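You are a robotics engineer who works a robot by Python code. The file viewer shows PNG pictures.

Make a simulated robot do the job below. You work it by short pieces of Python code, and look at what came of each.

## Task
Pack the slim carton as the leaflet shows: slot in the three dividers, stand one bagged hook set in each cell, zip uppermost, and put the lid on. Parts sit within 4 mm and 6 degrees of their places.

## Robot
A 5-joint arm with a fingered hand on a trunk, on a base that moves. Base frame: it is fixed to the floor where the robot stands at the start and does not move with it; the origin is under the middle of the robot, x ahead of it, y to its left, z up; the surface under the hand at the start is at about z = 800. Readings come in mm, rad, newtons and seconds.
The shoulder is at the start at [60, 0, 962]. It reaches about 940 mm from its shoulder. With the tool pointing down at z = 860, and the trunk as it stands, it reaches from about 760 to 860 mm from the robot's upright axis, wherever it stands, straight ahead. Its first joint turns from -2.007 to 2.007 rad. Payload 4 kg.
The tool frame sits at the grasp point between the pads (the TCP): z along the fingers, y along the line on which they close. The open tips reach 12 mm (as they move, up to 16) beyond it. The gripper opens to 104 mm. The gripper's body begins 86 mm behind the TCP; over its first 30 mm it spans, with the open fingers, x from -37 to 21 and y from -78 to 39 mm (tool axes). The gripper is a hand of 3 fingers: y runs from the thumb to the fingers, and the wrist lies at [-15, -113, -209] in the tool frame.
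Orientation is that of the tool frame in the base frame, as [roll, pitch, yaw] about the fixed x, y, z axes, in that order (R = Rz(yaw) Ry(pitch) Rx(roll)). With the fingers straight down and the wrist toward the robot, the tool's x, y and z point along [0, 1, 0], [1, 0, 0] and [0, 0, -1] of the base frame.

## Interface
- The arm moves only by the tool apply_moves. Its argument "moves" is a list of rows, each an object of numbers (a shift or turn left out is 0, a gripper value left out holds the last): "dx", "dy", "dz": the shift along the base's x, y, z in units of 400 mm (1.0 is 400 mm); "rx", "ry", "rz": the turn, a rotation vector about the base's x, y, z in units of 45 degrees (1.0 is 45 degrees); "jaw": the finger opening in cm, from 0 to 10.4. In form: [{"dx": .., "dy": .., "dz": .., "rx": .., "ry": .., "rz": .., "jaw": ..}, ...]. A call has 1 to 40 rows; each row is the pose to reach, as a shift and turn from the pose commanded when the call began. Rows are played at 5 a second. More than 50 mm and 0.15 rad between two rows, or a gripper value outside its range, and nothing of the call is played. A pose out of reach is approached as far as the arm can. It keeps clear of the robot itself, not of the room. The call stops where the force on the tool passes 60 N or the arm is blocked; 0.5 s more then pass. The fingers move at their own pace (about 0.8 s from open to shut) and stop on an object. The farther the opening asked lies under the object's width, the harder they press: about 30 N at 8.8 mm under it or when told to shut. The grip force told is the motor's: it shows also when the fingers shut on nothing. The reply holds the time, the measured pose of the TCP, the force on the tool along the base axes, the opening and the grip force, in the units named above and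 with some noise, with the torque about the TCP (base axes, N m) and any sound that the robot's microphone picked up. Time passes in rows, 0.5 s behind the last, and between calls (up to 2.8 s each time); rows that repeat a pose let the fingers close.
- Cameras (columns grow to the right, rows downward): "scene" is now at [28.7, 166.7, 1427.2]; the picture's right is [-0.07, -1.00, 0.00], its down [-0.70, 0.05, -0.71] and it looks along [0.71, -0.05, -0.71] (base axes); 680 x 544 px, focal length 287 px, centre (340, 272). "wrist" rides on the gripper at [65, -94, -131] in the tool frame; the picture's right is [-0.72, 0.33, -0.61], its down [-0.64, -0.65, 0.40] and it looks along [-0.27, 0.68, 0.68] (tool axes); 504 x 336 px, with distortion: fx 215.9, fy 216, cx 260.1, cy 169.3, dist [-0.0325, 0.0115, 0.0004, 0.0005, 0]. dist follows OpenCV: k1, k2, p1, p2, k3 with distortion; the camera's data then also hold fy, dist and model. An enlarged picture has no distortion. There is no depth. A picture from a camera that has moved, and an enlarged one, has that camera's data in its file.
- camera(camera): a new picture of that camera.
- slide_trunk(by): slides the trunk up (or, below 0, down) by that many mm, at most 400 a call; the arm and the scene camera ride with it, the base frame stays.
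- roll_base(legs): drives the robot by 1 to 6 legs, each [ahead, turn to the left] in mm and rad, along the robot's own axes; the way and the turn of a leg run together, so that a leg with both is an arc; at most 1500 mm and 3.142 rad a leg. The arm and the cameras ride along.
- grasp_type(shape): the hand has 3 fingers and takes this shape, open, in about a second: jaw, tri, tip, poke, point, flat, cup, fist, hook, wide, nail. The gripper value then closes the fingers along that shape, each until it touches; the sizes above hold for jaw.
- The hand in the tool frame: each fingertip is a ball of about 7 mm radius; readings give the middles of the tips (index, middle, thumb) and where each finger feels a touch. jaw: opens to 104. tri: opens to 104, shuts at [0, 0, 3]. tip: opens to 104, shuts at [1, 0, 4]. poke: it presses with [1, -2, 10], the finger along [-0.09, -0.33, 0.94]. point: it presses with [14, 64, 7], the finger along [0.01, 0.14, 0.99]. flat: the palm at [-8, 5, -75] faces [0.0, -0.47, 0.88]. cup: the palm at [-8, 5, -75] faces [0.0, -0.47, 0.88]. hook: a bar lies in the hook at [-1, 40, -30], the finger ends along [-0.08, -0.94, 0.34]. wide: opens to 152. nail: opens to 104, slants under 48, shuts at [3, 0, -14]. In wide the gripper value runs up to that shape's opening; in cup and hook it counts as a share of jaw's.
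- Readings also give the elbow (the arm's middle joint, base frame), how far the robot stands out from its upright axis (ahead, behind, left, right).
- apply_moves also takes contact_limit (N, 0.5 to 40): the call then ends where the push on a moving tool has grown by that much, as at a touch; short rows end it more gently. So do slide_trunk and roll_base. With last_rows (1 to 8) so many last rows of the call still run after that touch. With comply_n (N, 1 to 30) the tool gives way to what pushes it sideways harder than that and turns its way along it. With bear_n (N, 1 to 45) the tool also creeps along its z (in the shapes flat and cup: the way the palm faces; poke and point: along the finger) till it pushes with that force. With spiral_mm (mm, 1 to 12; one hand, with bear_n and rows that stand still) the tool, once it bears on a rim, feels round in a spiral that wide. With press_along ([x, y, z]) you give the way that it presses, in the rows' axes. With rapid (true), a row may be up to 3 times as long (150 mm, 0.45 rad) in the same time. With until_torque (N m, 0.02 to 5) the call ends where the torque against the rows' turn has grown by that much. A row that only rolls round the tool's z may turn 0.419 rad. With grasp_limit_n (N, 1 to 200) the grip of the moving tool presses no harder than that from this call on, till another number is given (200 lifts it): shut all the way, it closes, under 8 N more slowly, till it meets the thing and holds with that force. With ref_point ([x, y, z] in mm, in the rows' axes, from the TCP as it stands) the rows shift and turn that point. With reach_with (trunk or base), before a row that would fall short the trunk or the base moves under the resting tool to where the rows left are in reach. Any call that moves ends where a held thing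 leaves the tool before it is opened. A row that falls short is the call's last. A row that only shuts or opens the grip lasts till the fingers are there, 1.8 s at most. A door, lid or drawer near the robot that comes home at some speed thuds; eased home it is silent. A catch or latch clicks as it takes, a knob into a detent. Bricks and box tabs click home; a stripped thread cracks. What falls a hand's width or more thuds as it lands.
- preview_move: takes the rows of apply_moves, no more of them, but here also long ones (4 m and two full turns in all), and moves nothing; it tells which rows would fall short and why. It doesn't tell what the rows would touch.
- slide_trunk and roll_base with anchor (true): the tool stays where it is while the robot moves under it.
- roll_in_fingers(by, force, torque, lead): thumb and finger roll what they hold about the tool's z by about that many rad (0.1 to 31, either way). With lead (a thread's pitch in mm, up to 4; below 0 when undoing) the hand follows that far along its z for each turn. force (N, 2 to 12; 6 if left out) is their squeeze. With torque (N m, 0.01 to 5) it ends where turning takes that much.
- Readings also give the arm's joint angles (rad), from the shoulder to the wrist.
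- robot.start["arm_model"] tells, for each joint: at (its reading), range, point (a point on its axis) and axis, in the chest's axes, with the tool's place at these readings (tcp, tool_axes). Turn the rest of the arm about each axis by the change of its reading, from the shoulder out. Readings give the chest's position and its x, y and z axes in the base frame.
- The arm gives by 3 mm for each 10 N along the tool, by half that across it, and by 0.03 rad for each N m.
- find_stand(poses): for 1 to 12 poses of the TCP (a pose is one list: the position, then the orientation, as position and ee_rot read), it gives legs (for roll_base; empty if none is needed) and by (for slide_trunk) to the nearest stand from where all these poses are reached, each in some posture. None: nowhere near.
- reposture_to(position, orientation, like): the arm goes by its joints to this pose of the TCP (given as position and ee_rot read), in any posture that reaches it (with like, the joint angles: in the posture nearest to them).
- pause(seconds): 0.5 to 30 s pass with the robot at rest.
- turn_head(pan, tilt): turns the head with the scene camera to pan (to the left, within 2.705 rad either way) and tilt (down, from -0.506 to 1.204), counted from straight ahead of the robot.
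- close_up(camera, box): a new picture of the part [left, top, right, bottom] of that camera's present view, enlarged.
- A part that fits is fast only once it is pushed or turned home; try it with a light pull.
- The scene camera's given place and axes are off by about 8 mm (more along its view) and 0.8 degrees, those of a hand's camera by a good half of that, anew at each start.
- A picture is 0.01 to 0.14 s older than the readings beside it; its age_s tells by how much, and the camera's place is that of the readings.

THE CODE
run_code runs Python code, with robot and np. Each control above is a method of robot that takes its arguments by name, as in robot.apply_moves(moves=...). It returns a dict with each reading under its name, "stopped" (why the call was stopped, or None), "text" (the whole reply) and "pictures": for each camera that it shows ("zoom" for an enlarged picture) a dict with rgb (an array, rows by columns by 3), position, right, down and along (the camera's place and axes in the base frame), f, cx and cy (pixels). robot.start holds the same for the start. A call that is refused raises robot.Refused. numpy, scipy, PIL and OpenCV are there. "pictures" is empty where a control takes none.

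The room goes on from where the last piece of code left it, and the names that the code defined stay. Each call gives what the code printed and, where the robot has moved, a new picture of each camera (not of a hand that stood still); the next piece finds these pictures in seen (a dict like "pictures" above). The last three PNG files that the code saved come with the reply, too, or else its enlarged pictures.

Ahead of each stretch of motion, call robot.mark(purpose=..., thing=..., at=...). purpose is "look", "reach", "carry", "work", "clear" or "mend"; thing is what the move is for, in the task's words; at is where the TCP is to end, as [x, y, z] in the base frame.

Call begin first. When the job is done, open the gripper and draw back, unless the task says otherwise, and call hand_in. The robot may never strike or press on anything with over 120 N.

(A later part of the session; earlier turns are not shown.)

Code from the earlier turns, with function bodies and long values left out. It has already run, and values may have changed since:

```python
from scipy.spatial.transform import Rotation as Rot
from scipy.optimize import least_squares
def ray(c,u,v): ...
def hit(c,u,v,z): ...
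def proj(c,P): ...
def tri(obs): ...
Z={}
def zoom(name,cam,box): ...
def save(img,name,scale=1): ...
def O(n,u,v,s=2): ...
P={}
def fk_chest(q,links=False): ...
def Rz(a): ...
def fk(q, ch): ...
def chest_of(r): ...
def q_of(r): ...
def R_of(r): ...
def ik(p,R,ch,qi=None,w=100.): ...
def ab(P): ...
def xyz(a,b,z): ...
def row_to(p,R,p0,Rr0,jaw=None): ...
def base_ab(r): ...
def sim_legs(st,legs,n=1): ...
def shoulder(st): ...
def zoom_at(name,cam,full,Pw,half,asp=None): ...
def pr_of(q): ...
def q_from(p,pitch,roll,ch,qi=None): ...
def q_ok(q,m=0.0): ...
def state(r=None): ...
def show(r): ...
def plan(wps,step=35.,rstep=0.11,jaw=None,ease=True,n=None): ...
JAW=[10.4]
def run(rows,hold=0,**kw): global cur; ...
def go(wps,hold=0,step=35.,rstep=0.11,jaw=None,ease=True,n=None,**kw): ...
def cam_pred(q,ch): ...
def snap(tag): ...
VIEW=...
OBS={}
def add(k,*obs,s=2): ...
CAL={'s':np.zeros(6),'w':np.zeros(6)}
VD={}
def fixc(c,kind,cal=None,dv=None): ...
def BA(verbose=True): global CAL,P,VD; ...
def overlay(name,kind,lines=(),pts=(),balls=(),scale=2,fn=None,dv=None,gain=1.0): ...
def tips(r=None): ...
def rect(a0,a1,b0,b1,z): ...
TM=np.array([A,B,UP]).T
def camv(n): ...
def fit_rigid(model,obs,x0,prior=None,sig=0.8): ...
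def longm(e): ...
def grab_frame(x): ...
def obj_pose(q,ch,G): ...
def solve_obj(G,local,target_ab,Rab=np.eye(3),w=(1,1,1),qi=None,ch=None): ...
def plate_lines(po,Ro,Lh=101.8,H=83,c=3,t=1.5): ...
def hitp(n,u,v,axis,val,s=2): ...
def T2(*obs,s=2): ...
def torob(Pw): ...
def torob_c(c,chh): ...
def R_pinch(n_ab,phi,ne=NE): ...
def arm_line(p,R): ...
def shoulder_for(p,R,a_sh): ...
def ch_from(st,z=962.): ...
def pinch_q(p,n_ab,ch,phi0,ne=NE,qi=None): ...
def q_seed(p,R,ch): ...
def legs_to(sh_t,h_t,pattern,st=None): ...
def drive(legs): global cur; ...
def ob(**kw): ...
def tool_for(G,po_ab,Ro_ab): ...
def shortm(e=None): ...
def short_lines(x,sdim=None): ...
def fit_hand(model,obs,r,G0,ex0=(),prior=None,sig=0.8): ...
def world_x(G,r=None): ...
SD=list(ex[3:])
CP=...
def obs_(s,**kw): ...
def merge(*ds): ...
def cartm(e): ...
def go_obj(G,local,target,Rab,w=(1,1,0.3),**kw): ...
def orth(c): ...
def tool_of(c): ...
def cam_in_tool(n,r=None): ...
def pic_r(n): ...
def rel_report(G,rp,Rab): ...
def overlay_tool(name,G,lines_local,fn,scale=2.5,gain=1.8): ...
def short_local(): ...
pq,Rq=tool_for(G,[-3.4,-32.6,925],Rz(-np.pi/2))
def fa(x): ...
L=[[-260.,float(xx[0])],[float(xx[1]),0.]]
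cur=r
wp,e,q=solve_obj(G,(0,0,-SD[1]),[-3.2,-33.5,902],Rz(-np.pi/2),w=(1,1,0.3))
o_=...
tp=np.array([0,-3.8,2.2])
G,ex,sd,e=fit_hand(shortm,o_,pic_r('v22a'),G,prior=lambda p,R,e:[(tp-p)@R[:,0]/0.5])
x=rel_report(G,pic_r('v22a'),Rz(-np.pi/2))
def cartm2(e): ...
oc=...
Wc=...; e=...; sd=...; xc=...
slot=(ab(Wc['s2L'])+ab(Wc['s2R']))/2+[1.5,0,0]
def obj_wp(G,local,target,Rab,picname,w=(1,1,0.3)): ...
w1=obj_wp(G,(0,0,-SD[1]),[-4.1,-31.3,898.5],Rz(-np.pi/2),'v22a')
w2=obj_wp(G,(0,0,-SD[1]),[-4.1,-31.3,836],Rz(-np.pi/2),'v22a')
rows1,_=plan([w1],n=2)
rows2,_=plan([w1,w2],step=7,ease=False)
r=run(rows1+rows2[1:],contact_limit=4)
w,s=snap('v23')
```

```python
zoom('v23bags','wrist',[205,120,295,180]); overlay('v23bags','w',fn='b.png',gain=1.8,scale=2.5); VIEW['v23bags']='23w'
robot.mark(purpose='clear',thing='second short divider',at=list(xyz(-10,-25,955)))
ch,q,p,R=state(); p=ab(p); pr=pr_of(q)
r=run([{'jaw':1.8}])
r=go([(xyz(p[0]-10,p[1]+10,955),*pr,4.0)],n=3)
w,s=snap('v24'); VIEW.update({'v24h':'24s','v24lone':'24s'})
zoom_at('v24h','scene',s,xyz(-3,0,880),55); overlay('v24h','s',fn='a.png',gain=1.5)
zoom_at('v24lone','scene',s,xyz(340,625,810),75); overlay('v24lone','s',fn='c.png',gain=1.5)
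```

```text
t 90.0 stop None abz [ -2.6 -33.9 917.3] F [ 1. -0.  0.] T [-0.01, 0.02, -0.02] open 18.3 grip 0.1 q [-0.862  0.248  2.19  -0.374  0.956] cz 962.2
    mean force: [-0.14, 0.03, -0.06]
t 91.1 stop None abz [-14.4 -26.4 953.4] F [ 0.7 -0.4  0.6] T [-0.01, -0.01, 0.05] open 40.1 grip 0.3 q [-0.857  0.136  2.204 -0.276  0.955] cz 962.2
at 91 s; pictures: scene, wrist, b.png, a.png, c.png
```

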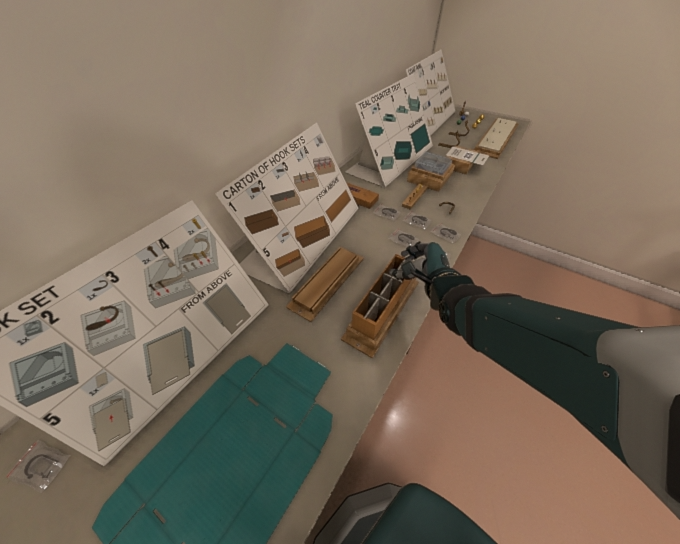

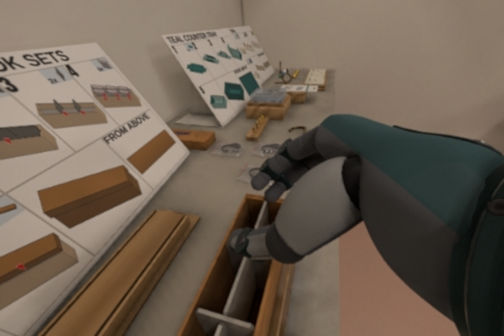

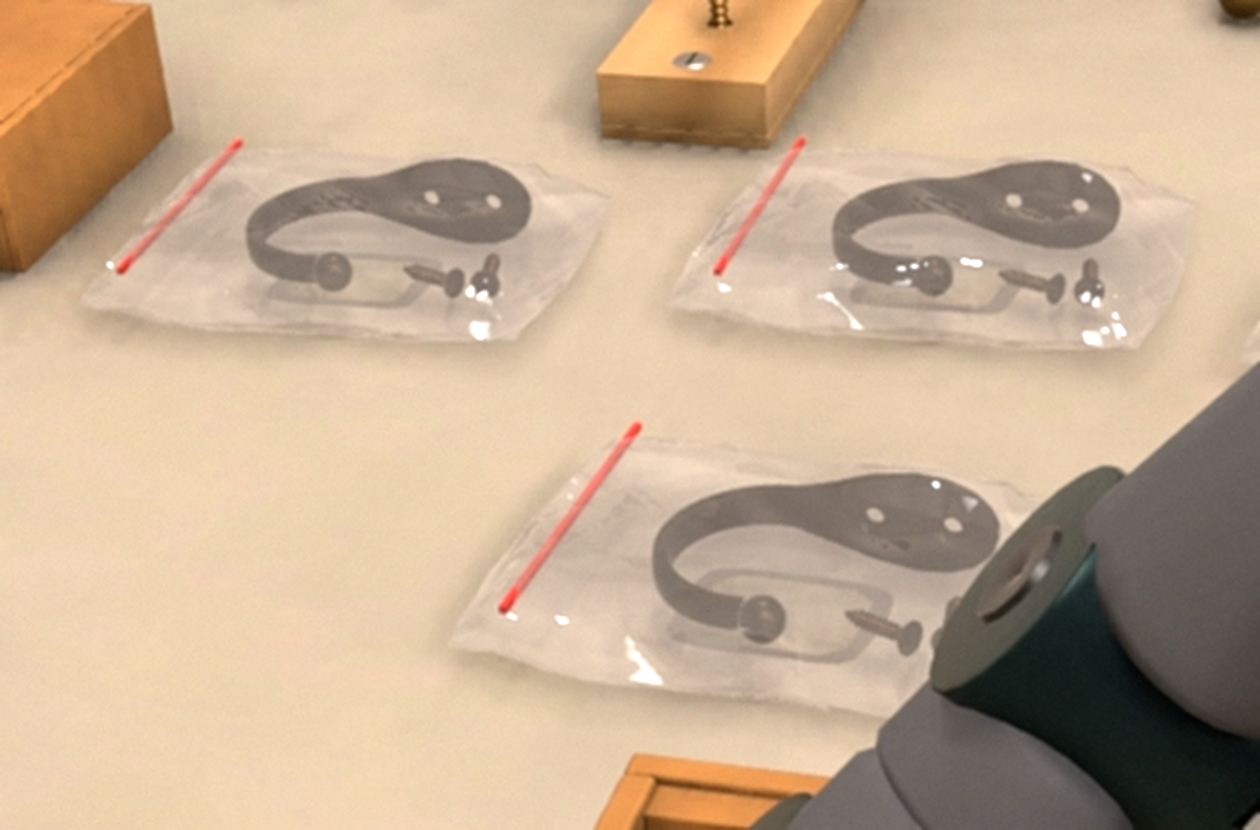

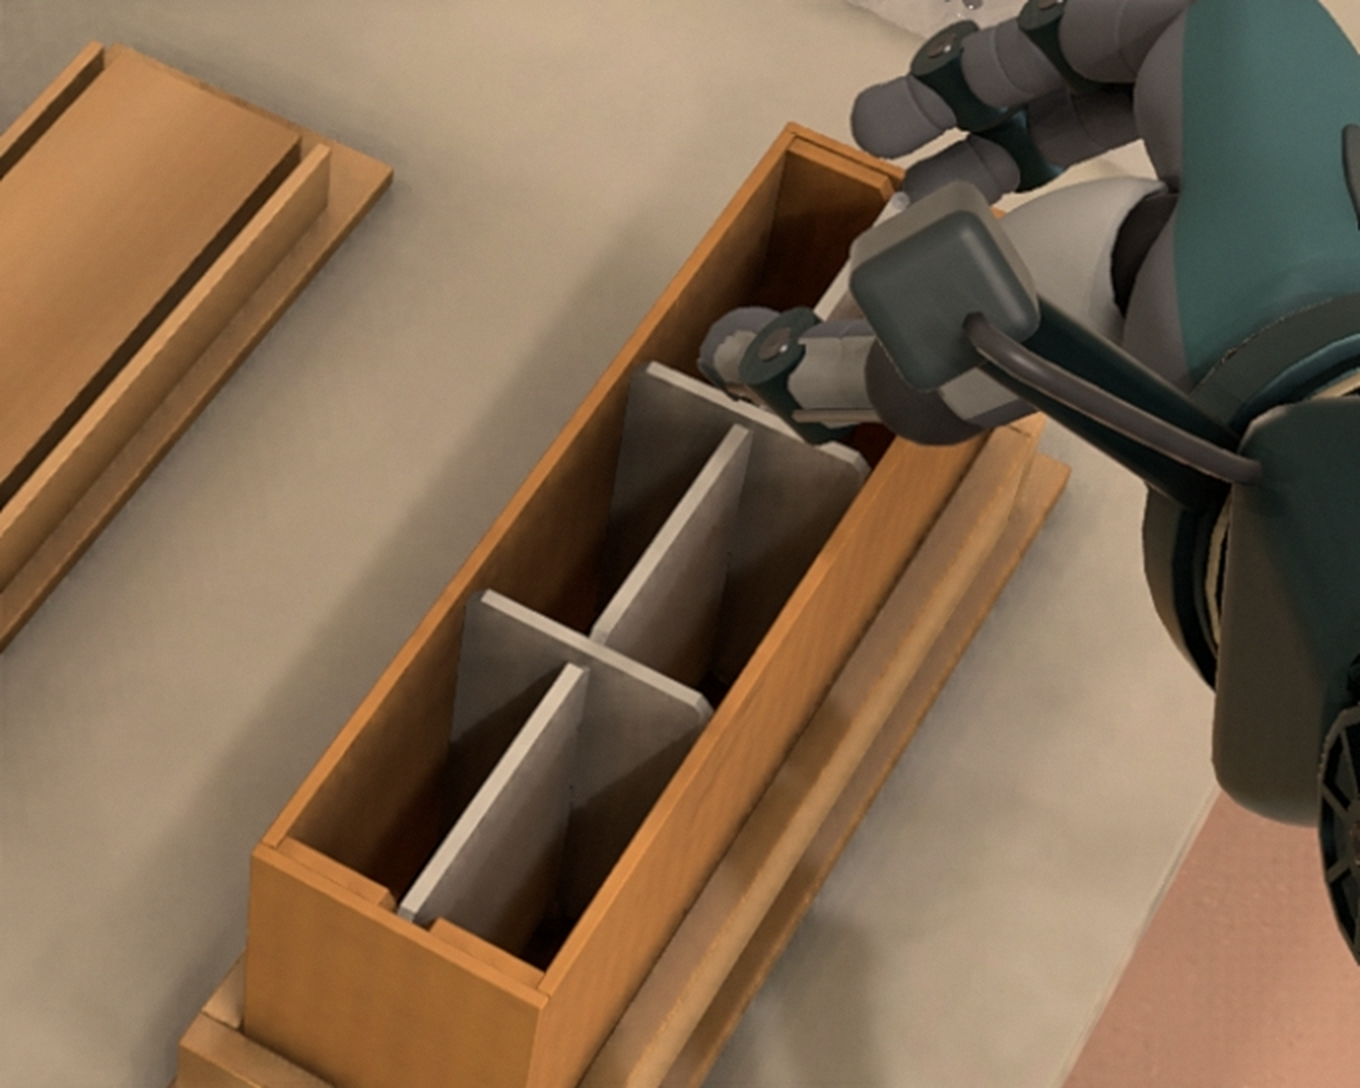

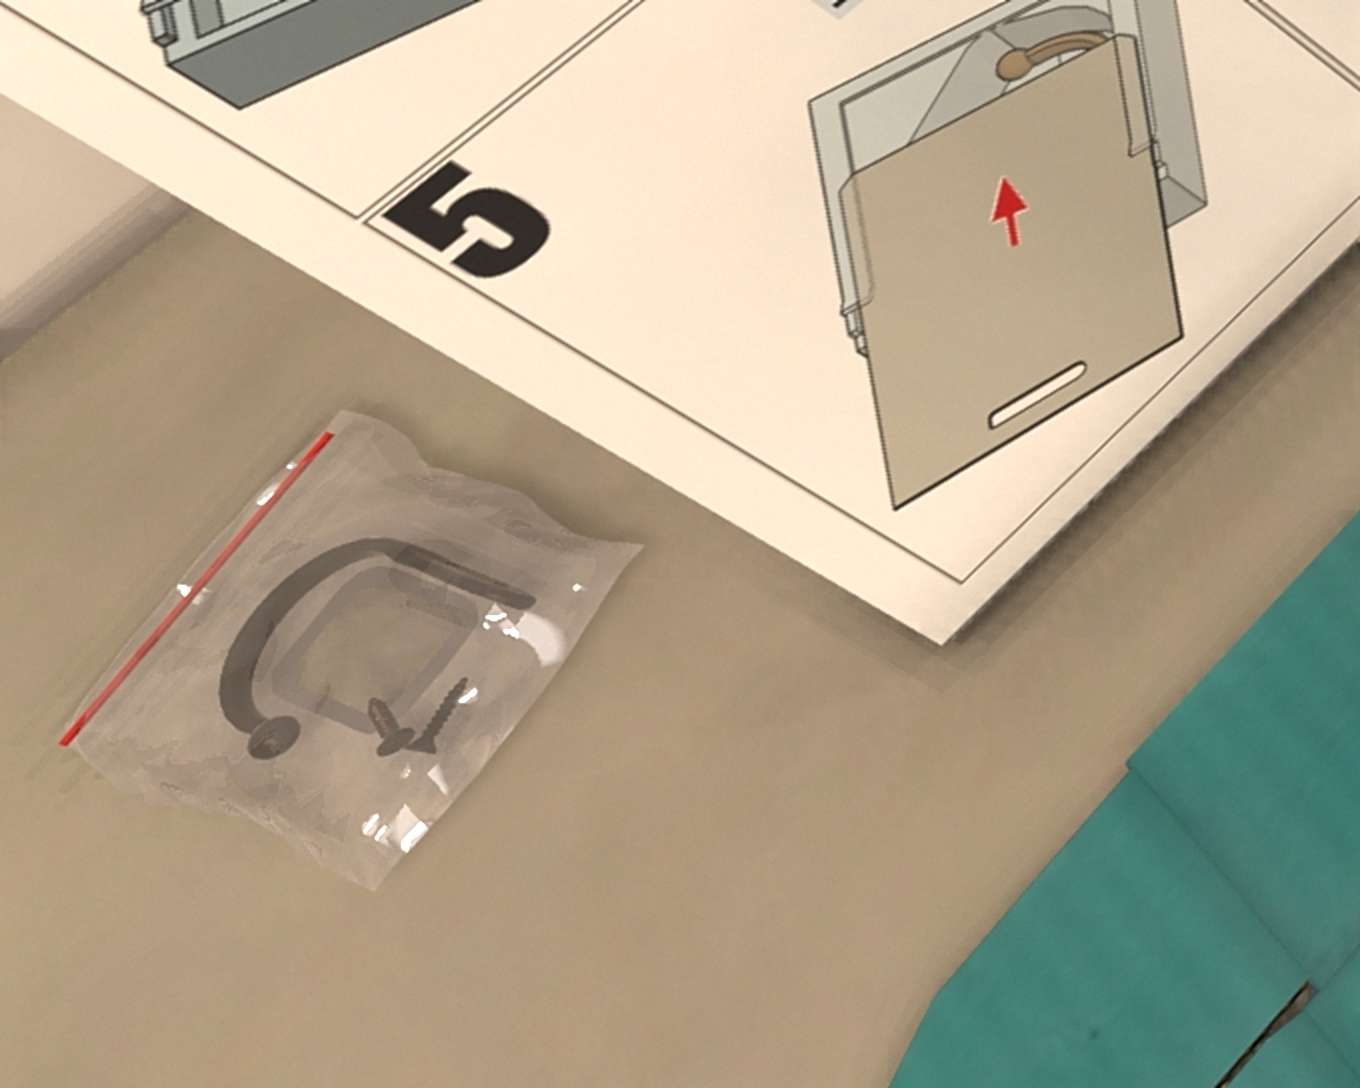

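```python
add('B2_bl',('bags3',545,753),('v4b',385,275),('v12b',738,853),('v20b',417,323)); add('B2_br',('bags3',718,707),('v12b',853,708),('v20b',654,498))
add('B2_tl',('bags3',416,547),('v12b',398,718),('s_lid',453,934),('v4hand',100,1022)); add('B2_tl',('v23bags',450,644),s=2.5)
add('B2_zL',('v12b',440,709)); add('B2_zR',('v12b',555,574)); add('B2_ball',('v12b',608,746),('v20b',557,239)); add('B2_zL',('v23bags',503,610),s=2.5); add('B2_zR',('v23bags',639,425),s=2.5); add('B2_ball',('v23bags',762,619),s=2.5)
add('B1_bl',('v20b',118,684),('v12b',1232,1065)); add('B1_br',('v20b',376,865),('bags3',906,1016),('v12b',1308,895)); add('B1_tl',('v20b',294,378),('bags3',555,849),('v12b',848,943),('v4b2',185,177)); add('B1_tr',('v20b',541,541),('v4b2',450,190))
add('B1_zL',('v20b',286,402),('v12b',898,932)); add('B1_zR',('v20b',521,552),('v12b',977,773)); add('B1_ball',('v20b',261,568),('v12b',1075,957))
add('B3_zL',('bags3',925,705),('v12b',1045,584),('v20b',850,734)); add('B3_zR',('v12b',1170,466),('v20b',1100,963)); add('B3_ball',('v12b',1208,633),('v20b',796,903)); add('B3_bl',('bags3',1035,931),('v20b',618,985),('v4b2',620,571),('v12b',1327,745))
add('B4_zL',('v12b',639,443)); add('B4_zR',('bags3',889,420),('v12b',732,320)); add('B4_ball',('v12b',797,473),('v20b',1031,545)); add('B4_bl',('bags3',872,650),('v20b',895,650),('v12b',929,566)); add('B4_br',('bags3',1025,602),('v20b',1177,841),('v12b',1021,436))
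add('B4_zL',('v23bags',718,274),s=2.5); add('B4_zR',('v23bags',802,140),s=2.5); add('B5_zL',('v23bags',120,272),s=2.5); add('B5_zR',('v23bags',240,142),s=2.5); add('B5_ball',('v23bags',333,271),s=2.5); add('B4_ball',('v23bags',933,275),s=2.5)
add('B5_zL',('v12b',197,353)); add('B5_zR',('bags3',655,217),('v12b',294,234),('s3l',956,920)); add('B5_ball',('v12b',353,379)); add('B5_bl',('bags3',634,418),('v12b',478,467),('v4f',254,424)); add('B5_br',('bags3',778,376),('v12b',571,338),('v4f',527,508))
add('lid_nlb',('v12b',112,317)); add('lid_nrb',('v12b',236,188),('s3l',978,840),('bags3',669,167)); add('lid_nrb',('v23bags',173,129),s=2.5); add('lid_nrt',('v12b',238,88),('s3l',1015,744),('bags3',689,110)); add('lid_nrt',('v23bags',152,5),s=2.5); add('lid_nlt',('v12b',109,219))
VIEW['lone']='1s'; VIEW['t2']='3s'
add('B6_zL',('v12lone',196,777),('v24lone',63,745),('t2',447,377)); add('B6_zL',('lone',143,193),s=1); add('B6_zR',('v12lone',540,341),('v24lone',331,434)); add('B6_zR',('lone',376,95),s=1)
add('B6_ball',('v12lone',513,742),('v24lone',273,737),('t2',499,426)); add('B6_ball',('lone',233,255),s=1)
add('B6_bl',('v12lone',692,930),('v24lone',375,891),('t2',485,512)); add('B6_bl',('lone',219,374),s=1); add('B6_br',('v12lone',1031,454),('v24lone',644,545)); add('B6_br',('lone',471,264),s=1)
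add('lfH_bl',('v24lone',941,645),('t2',697,560)); add('lfH_bl',('lone',564,416),s=1)
add('rack_nearR',('v24h',393,171)); add('rack_nearR',('v22h',255,253)); add('rack_nearR',('v22b',466,319),s=3)
OBS['lid_nlt']=[o for o in OBS['lid_nlt'] if o[0]!='v4l']
BA(False); print(CAL)
for k in sorted(P):
    if k[0] in 'Bl' and k[:3]!='lf_': print(k,ab(P[k]).round(1))
for k in ['c_farL','c_nearR','rack_nearR','base_nearL']: print(k,ab(P[k]).round(1))
```

```text
big: [('rackscrewR', 's_rack', array([-1.6,  0.1])), ('L_slot2', 'w_rack', array([-1.6, -0.1])), ('S2_topLf', 'w_rack', array([2. , 0.4])), ('L_topRf', 'w_rack', array([ 1.6, -0.1])), ('B2_tl', 'v12b', array([0.5, 1.5])), ('B3_bl', 'bags3', array([-2.3, -0.2])), ('B4_bl', 'v12b', array([1.6, 0.3])), ('B5_bl', 'bags3', array([-1.4,  1.6])), ('lid_nrb', 'v12b', array([-0.7, -1.7])), ('B6_bl', 'lone', array([-0.3,  2.6]))]
{'s': array([ 2.315, -4.051, 11.811,  0.002,  0.002,  0.012]), 'w': array([ 0.705,  2.828, -3.719,  0.007,  0.002,  0.002])}
B1_ball [ -48.7 -237.2  809.1]
B1_bl [ -86.6 -226.5  804.9]
B1_br [ -83.4 -283.6  804.1]
B1_tl [  -5.8 -222.3  806.2]
B1_tr [  -3.  -280.3  805.2]
B1_zL [ -14.8 -224.   811.9]
B1_zR [ -11.8 -277.7  812.4]
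B2_ball [  61.1 -252.5  809.3]
B2_bl [  24.1 -237.4  805.9]
B2_br [  21.7 -294.9  804.3]
B2_tl [ 104.8 -241.9  806.6]
B2_zL [  96.2 -242.6  812.9]
B2_zR [  93.5 -297.   812.4]
B3_ball [ -38.5 -349.3  809.3]
B3_bl [ -73.1 -329.5  805.9]
B3_zL [  -2.3 -344.8  812.2]
B3_zR [ -12.4 -397.7  812.8]
B4_ball [  61.4 -359.9  809.4]
B4_bl [  23.5 -346.8  806.1]
B4_br [  23.9 -403.8  804.4]
B4_zL [  96.  -348.6  812.6]
B4_zR [  95.9 -403.2  812.2]
B5_ball [ 164.9 -343.6  809.9]
B5_bl [ 127.3 -332.   806. ]
B5_br [ 129.3 -389.1  804.7]
B5_zL [ 199.4 -331.3  813.1]
B5_zR [ 201.1 -386.1  812.4]
B6_ball [348.5 647.4 808.7]
B6_bl [309.9 649.5 803.6]
B6_br [325.1 594.2 804.4]
B6_zL [378.3 668.7 812.1]
B6_zR [394.9 617.4 811. ]
lfH_bl [258.3 570.3 805. ]
lid_nlb [ 232.1 -352.5  799.5]
lid_nlt [ 233.7 -353.   824.6]
lid_nrb [ 230.5 -414.4  800.6]
lid_nrt [ 230.4 -414.   826.8]
c_farL [ 25.9 106.7 896.1]
c_nearR [ -31.5 -104.7  896.1]
rack_nearR [ 127.3 -128.6  804.7]
base_nearL [-44.5 130.9 806.7]
at 91 s; pictures: none, as the robot has not moved
```

```python
# bag frame: X thickness (down when lying, +a when standing), Y width (left), Z toward the zip
RLY=Rot.from_rotvec([0,np.pi/2,0]).as_matrix()
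names=['zL','zR','ball','bl','br','tl','tr']
yaw=np.arctan2(*( (lambda d:(d[0],-d[1]))(ab(P['B1_zR'])-ab(P['B1_zL'])) ))
c1=np.array([-44.7,-253.0,809.3]); R1=Rz(yaw)@RLY; print(np.degrees(yaw))
BM={n:R1.T@(ab(P['B1_'+n])-c1) for n in names}
BAG={}
for it in range(3):
    acc={n:[] for n in names}
    for i in range(1,7):
        ks=[n for n in names if f'B{i}_{n}' in P]; X=np.array([ab(P[f'B{i}_{n}']) for n in ks]); M=np.array([BM[n] for n in ks])
        s_=least_squares(lambda x:((Rz(x[2])@RLY@M.T).T+[x[0],x[1],809.3]-X).ravel(),[*X.mean(0)[:2],0]); BAG[i]=s_.x
        if i<6:
            for n,X_ in zip(ks,X): acc[n].append((Rz(s_.x[2])@RLY).T@(X_-[*s_.x[:2],809.3]))
    BM={n:np.mean(acc[n],0) for n in names}
print(BM); print({i:(BAG[i][:2].round(1),np.degrees(BAG[i][2]).round(1)) for i in BAG})
TABLE=801.3
def bag_pick(i,ch,Zg=25.,gam=0.,lift=0.6):
    bx=BAG[i]; Rb=Rz(bx[2])@RLY; n=Rz(bx[2]+np.radians(gam))@[0,-1,0]
    p=np.r_[bx[:2],0]+Rb@[0,0,Zg]; p[2]=817
    for it in range(3):
        q,e=pinch_q(xyz(*p),n,ch,np.radians(22),ne=np.array([0,1.,0])); R=fk(q,ch)[1]
        low=min((R@np.array(t))[2] for t in [(6,37,4.3),(-11.3,37,4.6),(0,-38,3.4)]); p[2]=TABLE+7+lift-low
    pb=xyz(*bx[:2],809.3); G=(R.T@(pb-xyz(*p)),R.T@TM@Rb)
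    return q,e,xyz(*p),G,np.degrees(np.arccos(-R[2,2]))
CELL={'LN':(-16.6,68),'LF':(10.4,68),'MN':(-16.6,0.8),'MF':(10.4,0.8),'RN':(-16.6,-66.4),'RF':(10.4,-66.4)}
def Ry(a): return Rot.from_rotvec([0,a,0]).as_matrix()
ch=state()[0]
for i in [1,2]:
  for gam in [0,5,10]:
    q,e,p,Gb,phi=bag_pick(i,ch,gam=gam); qs=np.array([q[0]+0.1,0.5,2.3,-1.5,1.8])
    wp,er,q2=solve_obj(Gb,(0,0,-40.5),[*CELL['LN'],870],Ry(np.radians(3)),w=(1,1,1),qi=qs)
    print(i,gam,'phi',phi.round(1),ab(p).round(1),q,round(e,2),'| place err',er.round(1),q2,ab(fk_chest(q2,True)[2][3]@Rz(ch[3]).T+ch[:3]).round())
```

```text
3.181356579493463
{'zL': array([-3.247, 27.414, 31.546]), 'zR': array([ -3.141, -26.89 ,  31.624]), 'ball': array([-0.105, 16.011, -3.096]), 'bl': array([  3.538,  28.93 , -40.645]), 'br': array([  4.903, -28.293, -40.251]), 'tl': array([ 2.913, 28.587, 40.326]), 'tr': array([  4.089, -29.582,  40.071])}
{1: (array([ -44.7, -253. ]), np.float64(3.2)), 2: (array([  63.3, -268.5]), np.float64(-2.8)), 3: (array([ -38.5, -365.6]), np.float64(-10.8)), 4: (array([  64.3, -375.9]), np.float64(-0.3)), 5: (array([ 168.7, -359.7]), np.float64(1.6)), 6: (array([356.3, 633.4]), np.float64(16.8))}
1 0 phi 19.2 [ -19.7 -251.6  817. ] [-0.678  0.88   1.2    0.345  0.526] 0.0 | place err [ 0.8 -0.8 -8.1] [-0.97   0.624  2.506 -1.786  1.765] [-199.  209.  862.]
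1 5 phi 14.9 [ -19.7 -251.6  816.2] [-0.681  0.899  1.149  0.404  0.416] 0.0 | place err [ 0.9 -0.9 -9.8] [-0.966  0.603  2.515 -1.767  1.648] [-201.  209.  867.]
1 10 phi 10.9 [ -19.7 -251.6  815.5] [-0.685  0.917  1.106  0.45   0.309] 0.0 | place err [  0.9  -0.9 -11.1] [-0.964  0.584  2.522 -1.75   1.534] [-202.  209.  872.]
2 0 phi 32.4 [  88.2 -269.7  818.8] [-0.779  1.079  0.888  0.344  0.811] 0.0 | place err [ 1.1 -1.2 -4.7] [-0.974  0.789  2.401 -2.023  1.928] [-187.  197.  819.]
2 5 phi 26.4 [  88.2 -269.7  818. ] [-0.781  1.129  0.759  0.481  0.689] 0.0 | place err [ 1.7 -1.8 -7.9] [-0.967  0.758  2.424 -1.992  1.799] [-191.  198.  827.]
2 10 phi 21.2 [  88.2 -269.7  817.3] [-0.784  1.188  0.623  0.6    0.574] 0.0 | place err [  2.   -2.2 -10.4] [-0.962  0.731  2.443 -1.966  1.676] [-194.  200.  834.]
at 91 s; pictures: none, as the robot has not moved
```

```python
def place_pose(Gb,cell,zb,lean=0.,yaw=0.):
    Ro=Rz(np.radians(yaw))@Ry(np.radians(lean)); po=np.r_[CELL[cell],zb]-Ro@[0,0,-40.5]; return tool_for(Gb,po,Ro)
st=base_ab(cur)
for i,gam,cell in [(1,0,'LF'),(2,0,'LN'),(2,8,'LN')]:
  for cz in [962,880,800]:
    ch=ch_from(st,cz); q,e,p,Gb,phi=bag_pick(i,ch,gam=gam)
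    out=[]
    for a_s in [-390,-450]:
      for zb in [905,865]:
        pq,Rq=place_pose(Gb,cell,zb,3); sh=shoulder_for(pq,Rq,a_s); s2=(sh[0]-60*np.cos(st[2]),sh[1]-60*np.sin(st[2]),st[2]); c2=ch_from(s2,cz)
        qi=q_seed(pq,Rq,c2); qi[1:4]=[0.4,2.3,-1.4]; q2,e2,_=ik(pq,Rq,c2,qi); out.append(f'{sh.round()} {q2[1:4].round(2)} {e2:.0f}')
    print(i,gam,cz,phi.round(),q[1:4],round(e,1),out)
```

```text
1 0 962 19.0 [0.88  1.2   0.345] 0.0 ['[-390.  338.] [ 0.51  2.57 -1.76] 3', '[-390.  338.] [ 0.63  2.55 -1.84] 0', '[-450.  385.] [ 0.55  2.35 -1.55] 0', '[-450.  385.] [ 0.68  2.32 -1.65] 0']
1 0 880 19.0 [0.786 1.127 0.512] 0.0 ['[-390.  338.] [ 0.23  2.57 -1.53] 9', '[-390.  338.] [ 0.38  2.57 -1.68] 6', '[-450.  385.] [ 0.29  2.37 -1.31] 0', '[-450.  385.] [ 0.41  2.37 -1.44] 0']
1 0 800 19.0 [0.742 0.977 0.706] 0.0 ['[-390.  338.] [-0.13  2.56 -1.08] 0', '[-390.  338.] [ 0.04  2.57 -1.28] 8', '[-450.  385.] [ 0.08  2.33 -1.06] 0', '[-450.  385.] [ 0.18  2.36 -1.19] 0']
2 0 962 32.0 [1.079 0.888 0.345] 0.0 ['[-390.  348.] [ 0.64  2.55 -2.01] 0', '[-390.  348.] [ 0.72  2.54 -2.01] 3', '[-450.  400.] [ 0.69  2.3  -1.83] 0', '[-450.  400.] [ 0.82  2.26 -1.91] 0']
2 0 880 32.0 [0.994 0.813 0.505] 0.0 ['[-390.  348.] [ 0.38  2.57 -1.84] 4', '[-390.  348.] [ 0.5   2.57 -1.93] 2', '[-450.  400.] [ 0.43  2.36 -1.61] 0', '[-450.  400.] [ 0.55  2.34 -1.72] 0']
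2 0 800 32.0 [0.983 0.609 0.72 ] 0.0 ['[-390.  348.] [ 0.06  2.57 -1.5 ] 5', '[-390.  348.] [ 0.23  2.57 -1.7 ] 6', '[-450.  400.] [ 0.19  2.35 -1.37] 0', '[-450.  400.] [ 0.3   2.36 -1.49] 0']
2 8 962 23.0 [1.163 0.678 0.554] 0.0 ['[-390.  296.] [ 0.62  2.57 -2.01] 27', '[-390.  296.] [ 0.7   2.57 -2.01] 26', '[-450.  340.] [ 0.61  2.44 -1.85] 0', '[-450.  340.] [ 0.75  2.4  -1.94] 0']
2 8 880 23.0 [1.119 0.532 0.745] 0.0 ['[-390.  296.] [ 0.44  2.57 -2.01] 18', '[-390.  296.] [ 0.52  2.57 -2.01] 24', '[-450.  340.] [ 0.31  2.49 -1.6 ] 0', '[-450.  340.] [ 0.46  2.48 -1.72] 0']
2 8 800 25.0 [1.174 0.215 0.978] 5.6 ['[-390.  312.] [ 0.12  2.57 -1.67] 15', '[-390.  312.] [ 0.29  2.57 -1.87] 13', '[-450.  358.] [ 0.1   2.43 -1.34] 0', '[-450.  358.] [ 0.22  2.45 -1.47] 0']
at 91 s; pictures: none, as the robot has not moved
```

```python
ch=state()[0]; q,e,p,Gb,phi=bag_pick(1,ch,Zg=27)
robot.mark(purpose='reach',thing='bagged hook set',at=list(p))
r=robot.grasp_type(shape='tip'); cur=r; print(r['text']); JAW[0]=r['opening']/10
w,s=snap('v25'); zoom_at('v25h','scene',s,np.array(cur['position'])+[0,0,10],50); overlay('v25h','s',fn='a.png',gain=1.5)
```

```text
time: 92.0
position: [508.8, -35.7, 953.3]
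ee_rot: [2.967, -0.801, 0.275]
force: [-0.2, -0.2, -0.1]
wrist_torque: [0.02, 0.0, -0.01]
opening: 91.7
finger_force: 0.0
shape: tip
fingertips: [[0.9, 57.9, 1.4], [-9.3, -5.3, -43.6], [-0.1, -58.7, 1.4]]
joint angles: [-0.857, 0.136, 0.0, 2.204, 0.0, -0.278, 0.955]
elbow: [116.4, 252.1, 1292.6]
trunk travel left (down, up): [-475.0, 515.0]
robot x, y, heading: [49.3, 369.9, -1.561]
stands out: [469.0, 286.0, 474.0, 326.0]
chest position: [52.7, 364.5, 962.2]
chest axes: [[0.0078, -1.0, 0.0], [1.0, 0.0078, -0.0002], [0.0002, 0.0, 1.0]]
head pan, tilt: [0.798, 0.852]
at 92 s; pictures: scene, wrist, a.png
```

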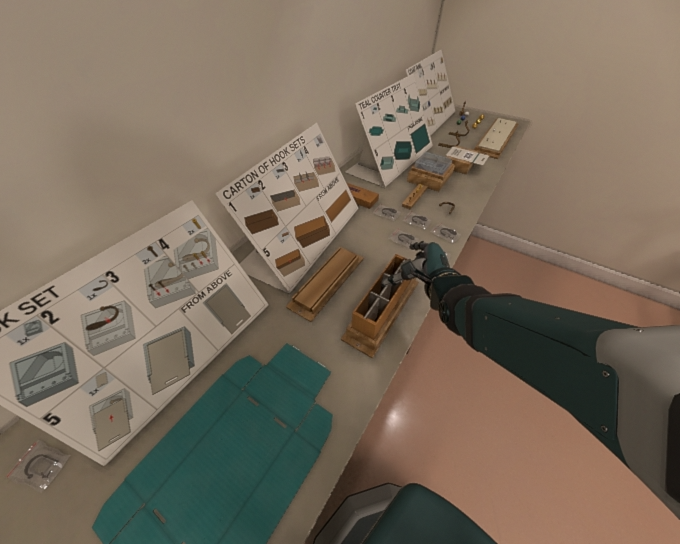

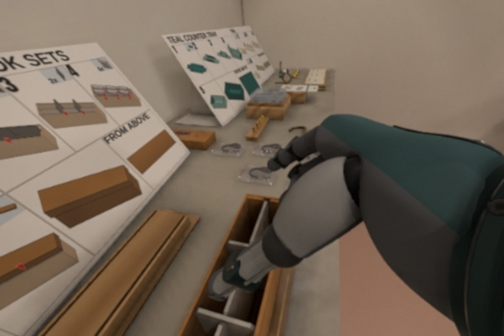

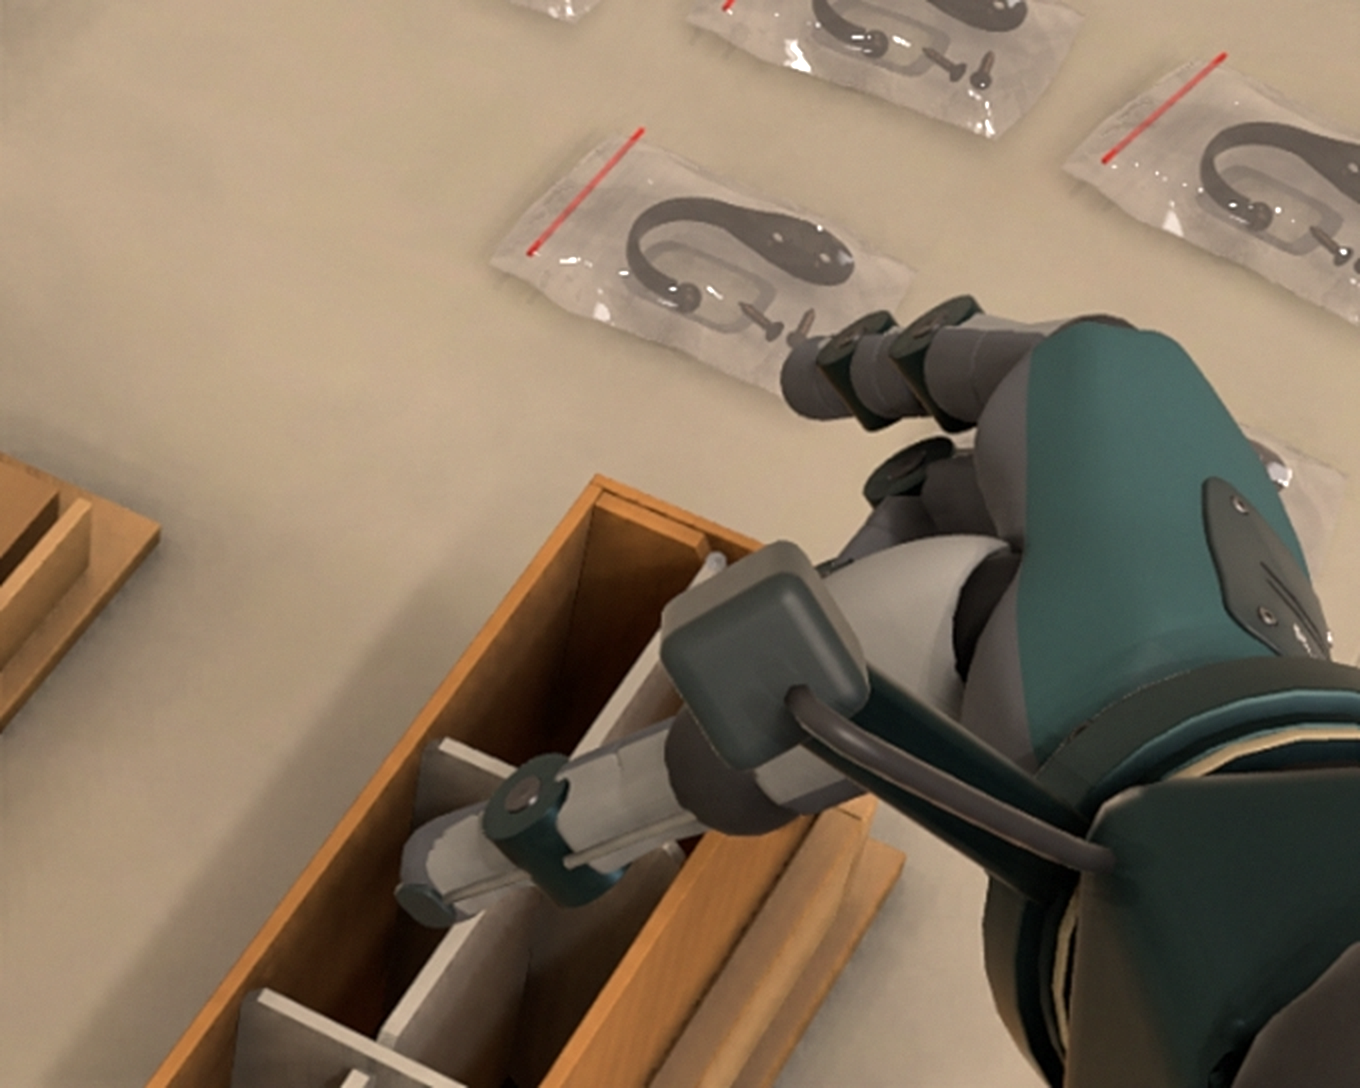

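```python
def bag_pick(i,ch,Zg=27.,gam=0.,zc=809.6,phi0=22,qi=None):
    bx=BAG[i]; Rb=Rz(bx[2])@RLY; n=Rz(bx[2]+np.radians(gam))@[0,-1,0]
    c=np.r_[bx[:2],zc]+Rb@[0,0,Zg]; pc=xyz(*c); p=pc+[0,0,3.5]; q=qi
    for it in range(3):
        q,e=pinch_q(p,n,ch,np.radians(phi0),ne=np.array([0,1.,0]),qi=q); R=fk(q,ch)[1]; p=pc-R@PINCH
    pb=xyz(*bx[:2],809.3); G=(R.T@(pb-p),R.T@TM@Rb)
    return q,e,p,G,np.degrees(np.arccos(-R[2,2]))
PINCH=np.array([0.5,-0.4,3.6])
ch=state()[0]; q,e,p,Gb,phi=bag_pick(1,ch); pr=pr_of(q); print(q,e,ab(p),phi)
pa=ab(p)
r=go([(xyz(-20,-170,940),2.3,0.7,8.4),(xyz(pa[0]-6,pa[1]+2,865),*pr,7.8),(xyz(pa[0]-2,pa[1],832),*pr,7.8)],step=32)
print(r['fingertips'],r['opening'])
w,s=snap('v26'); VIEW.update({'v26a':'26w','v26h':'26s'}); T=tips()
def bag_pts(bx): return [xyz(*(np.r_[bx[:2],809.3]+Rz(bx[2])@RLY@BM[n])) for n in BM]
zoom_at('v26a','wrist',w,xyz(-30,-253,815),90); overlay('v26a','w',pts=bag_pts(BAG[1]),balls=[(T[0],7),(T[2],7)],fn='a.png',gain=1.6,scale=2.5)
zoom_at('v26h','scene',s,xyz(-30,-253,815),30); overlay('v26h','s',pts=bag_pts(BAG[1]),balls=[(T[0],7),(T[2],7)],fn='b.png',gain=1.6)
```

```text
[-0.678  0.888  1.199  0.339  0.526] 1.6331756125308002e-13 [ -19.365 -252.009  812.834] 19.2567572021645
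t 96.9 stop None abz [ -22.3 -253.   831. ] F [0.3 0.2 0.3] T [-0.03, 0.02, 0.04] open 79.4 grip 0.0 q [-0.674  0.864  1.189  0.374  0.529] cz 962.3
[[0.5, 45.6, 4.1], [-9.2, -4.1, -46.7], [-0.1, -47.5, 2.4]] 79.4
at 97 s; pictures: scene, wrist, a.png, b.png
```

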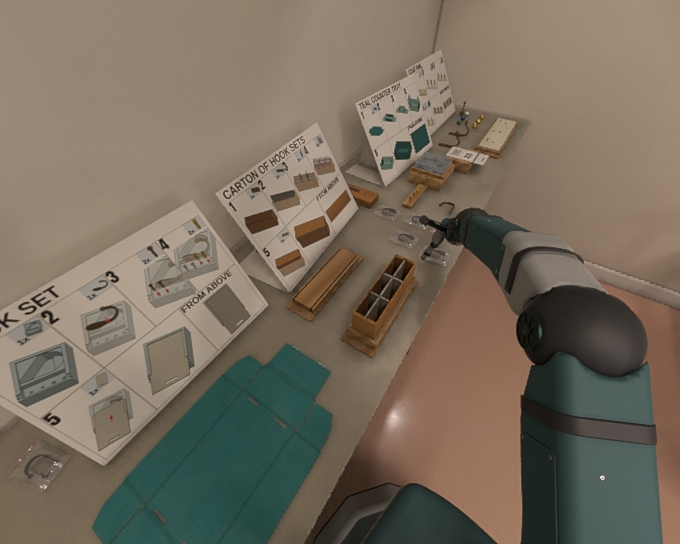

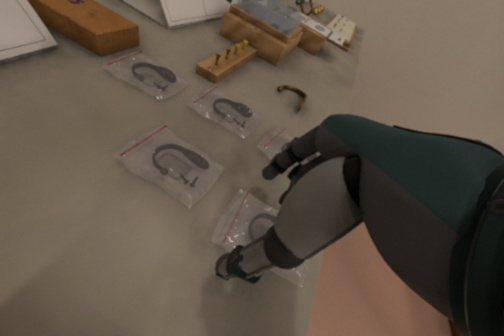

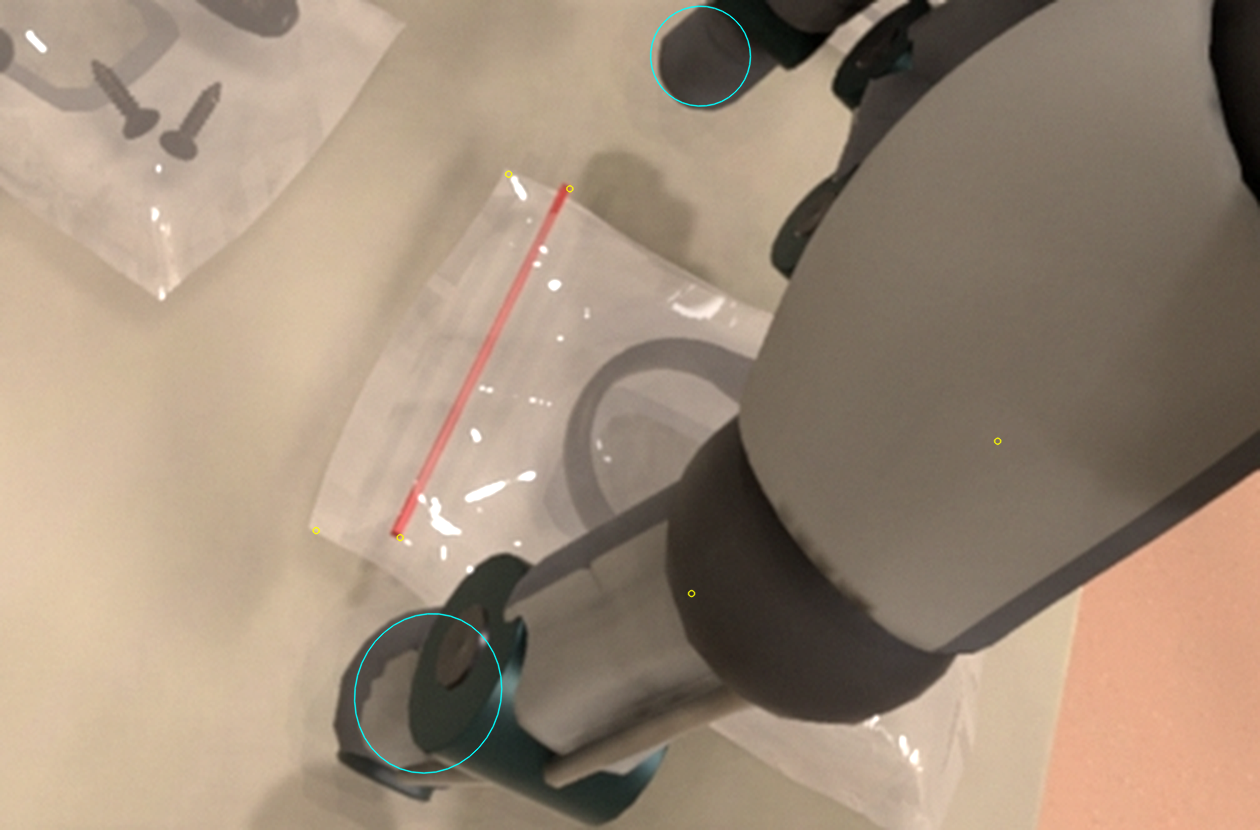

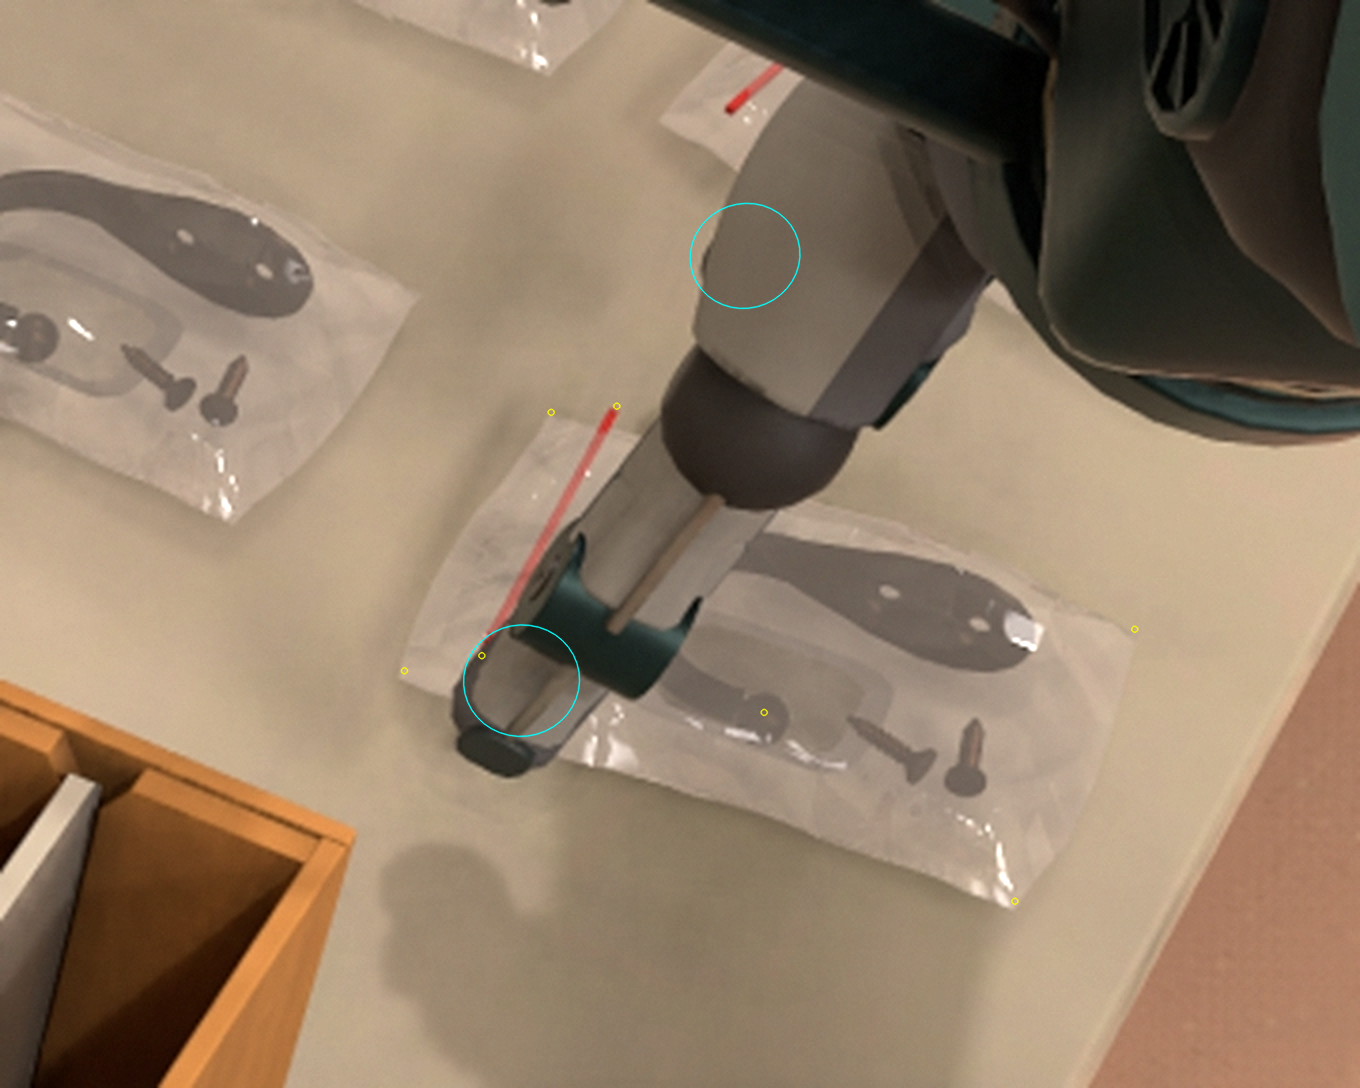

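```python
r=go([(p+[0,0,0.5],*pr,7.2)],n=3,contact_limit=3)
print(r['fingertips'],r.get('touch'))
r=run([{'jaw':0}],grasp_limit_n=3)
print(r['text'])
w,s=snap('v27'); VIEW.update({'v27a':'27w','v27h':'27s'}); T=tips(); print([ab(t).round(1) for t in T])
zoom_at('v27a','wrist',w,xyz(-30,-253,815),90); overlay('v27a','w',pts=bag_pts(BAG[1]),balls=[(T[0],7),(T[2],7)],fn='a.png',gain=1.6,scale=2.5)
zoom_at('v27h','scene',s,xyz(-30,-253,815),30); overlay('v27h','s',pts=bag_pts(BAG[1]),balls=[(T[0],7),(T[2],7)],fn='b.png',gain=1.6)
```

```text
t 97.9 stop None abz [ -18.5 -251.5  814.5] F [-0.2  0.8  0.2] T [0.0, -0.01, -0.01] open 73.6 grip 0.0 q [-0.679  0.883  1.201  0.342  0.525] cz 962.2
[[0.4, 42.5, 3.7], [-9.2, -4.1, -46.7], [-0.2, -43.2, 2.6]] None
t 99.6 stop None abz [ -19.8 -251.1  814.9] F [-0.  -0.5  1.6] T [0.0, 0.0, 0.0] open 49.1 grip 3.3 q [-0.679  0.883  1.201  0.342  0.525] cz 962.2
    mean force: [0.16, -0.21, 0.27]
    touch: [[-0.3, 26.3, 6.6], -, [-1.1, -31.0, 6.6]]
time: 99.6
position: [552.0, -256.4, 814.9]
ee_rot: [-3.138, -0.335, 0.274]
force: [0.1, -0.5, 1.6]
mean force: [0.16, -0.21, 0.27]
wrist_torque: [0.0, 0.0, 0.0]
opening: 49.1
finger_force: 3.3
shape: tip
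fingertips: [[-0.4, 29.9, 3.7], [-9.1, -4.3, -50.8], [-0.2, -36.7, 3.2]]
touch: [[-0.3, 26.3, 6.6], -, [-1.1, -31.0, 6.6]]
joint angles: [-0.679, 0.883, 0.0, 1.201, 0.0, 0.342, 0.525]
elbow: [231.6, 81.4, 1150.5]
joints allow a turn about the tool's z of: [0.0, 0.0]
trunk travel left (down, up): [-475.0, 515.0]
robot x, y, heading: [49.3, 369.9, -1.561]
stands out: [679.0, 286.0, 513.0, 326.0]
chest position: [52.7, 364.5, 962.2]
chest axes: [[0.0078, -1.0, 0.0], [1.0, 0.0078, -0.0002], [0.0002, 0.0, 1.0]]
head pan, tilt: [0.798, 0.852]
[array([ -17.3, -280.9,  811.2]), array([ -45.3, -248.4,  859.9]), array([ -21. , -214.4,  811.9])]
at 100 s; pictures: scene, wrist, a.png, b.png
```

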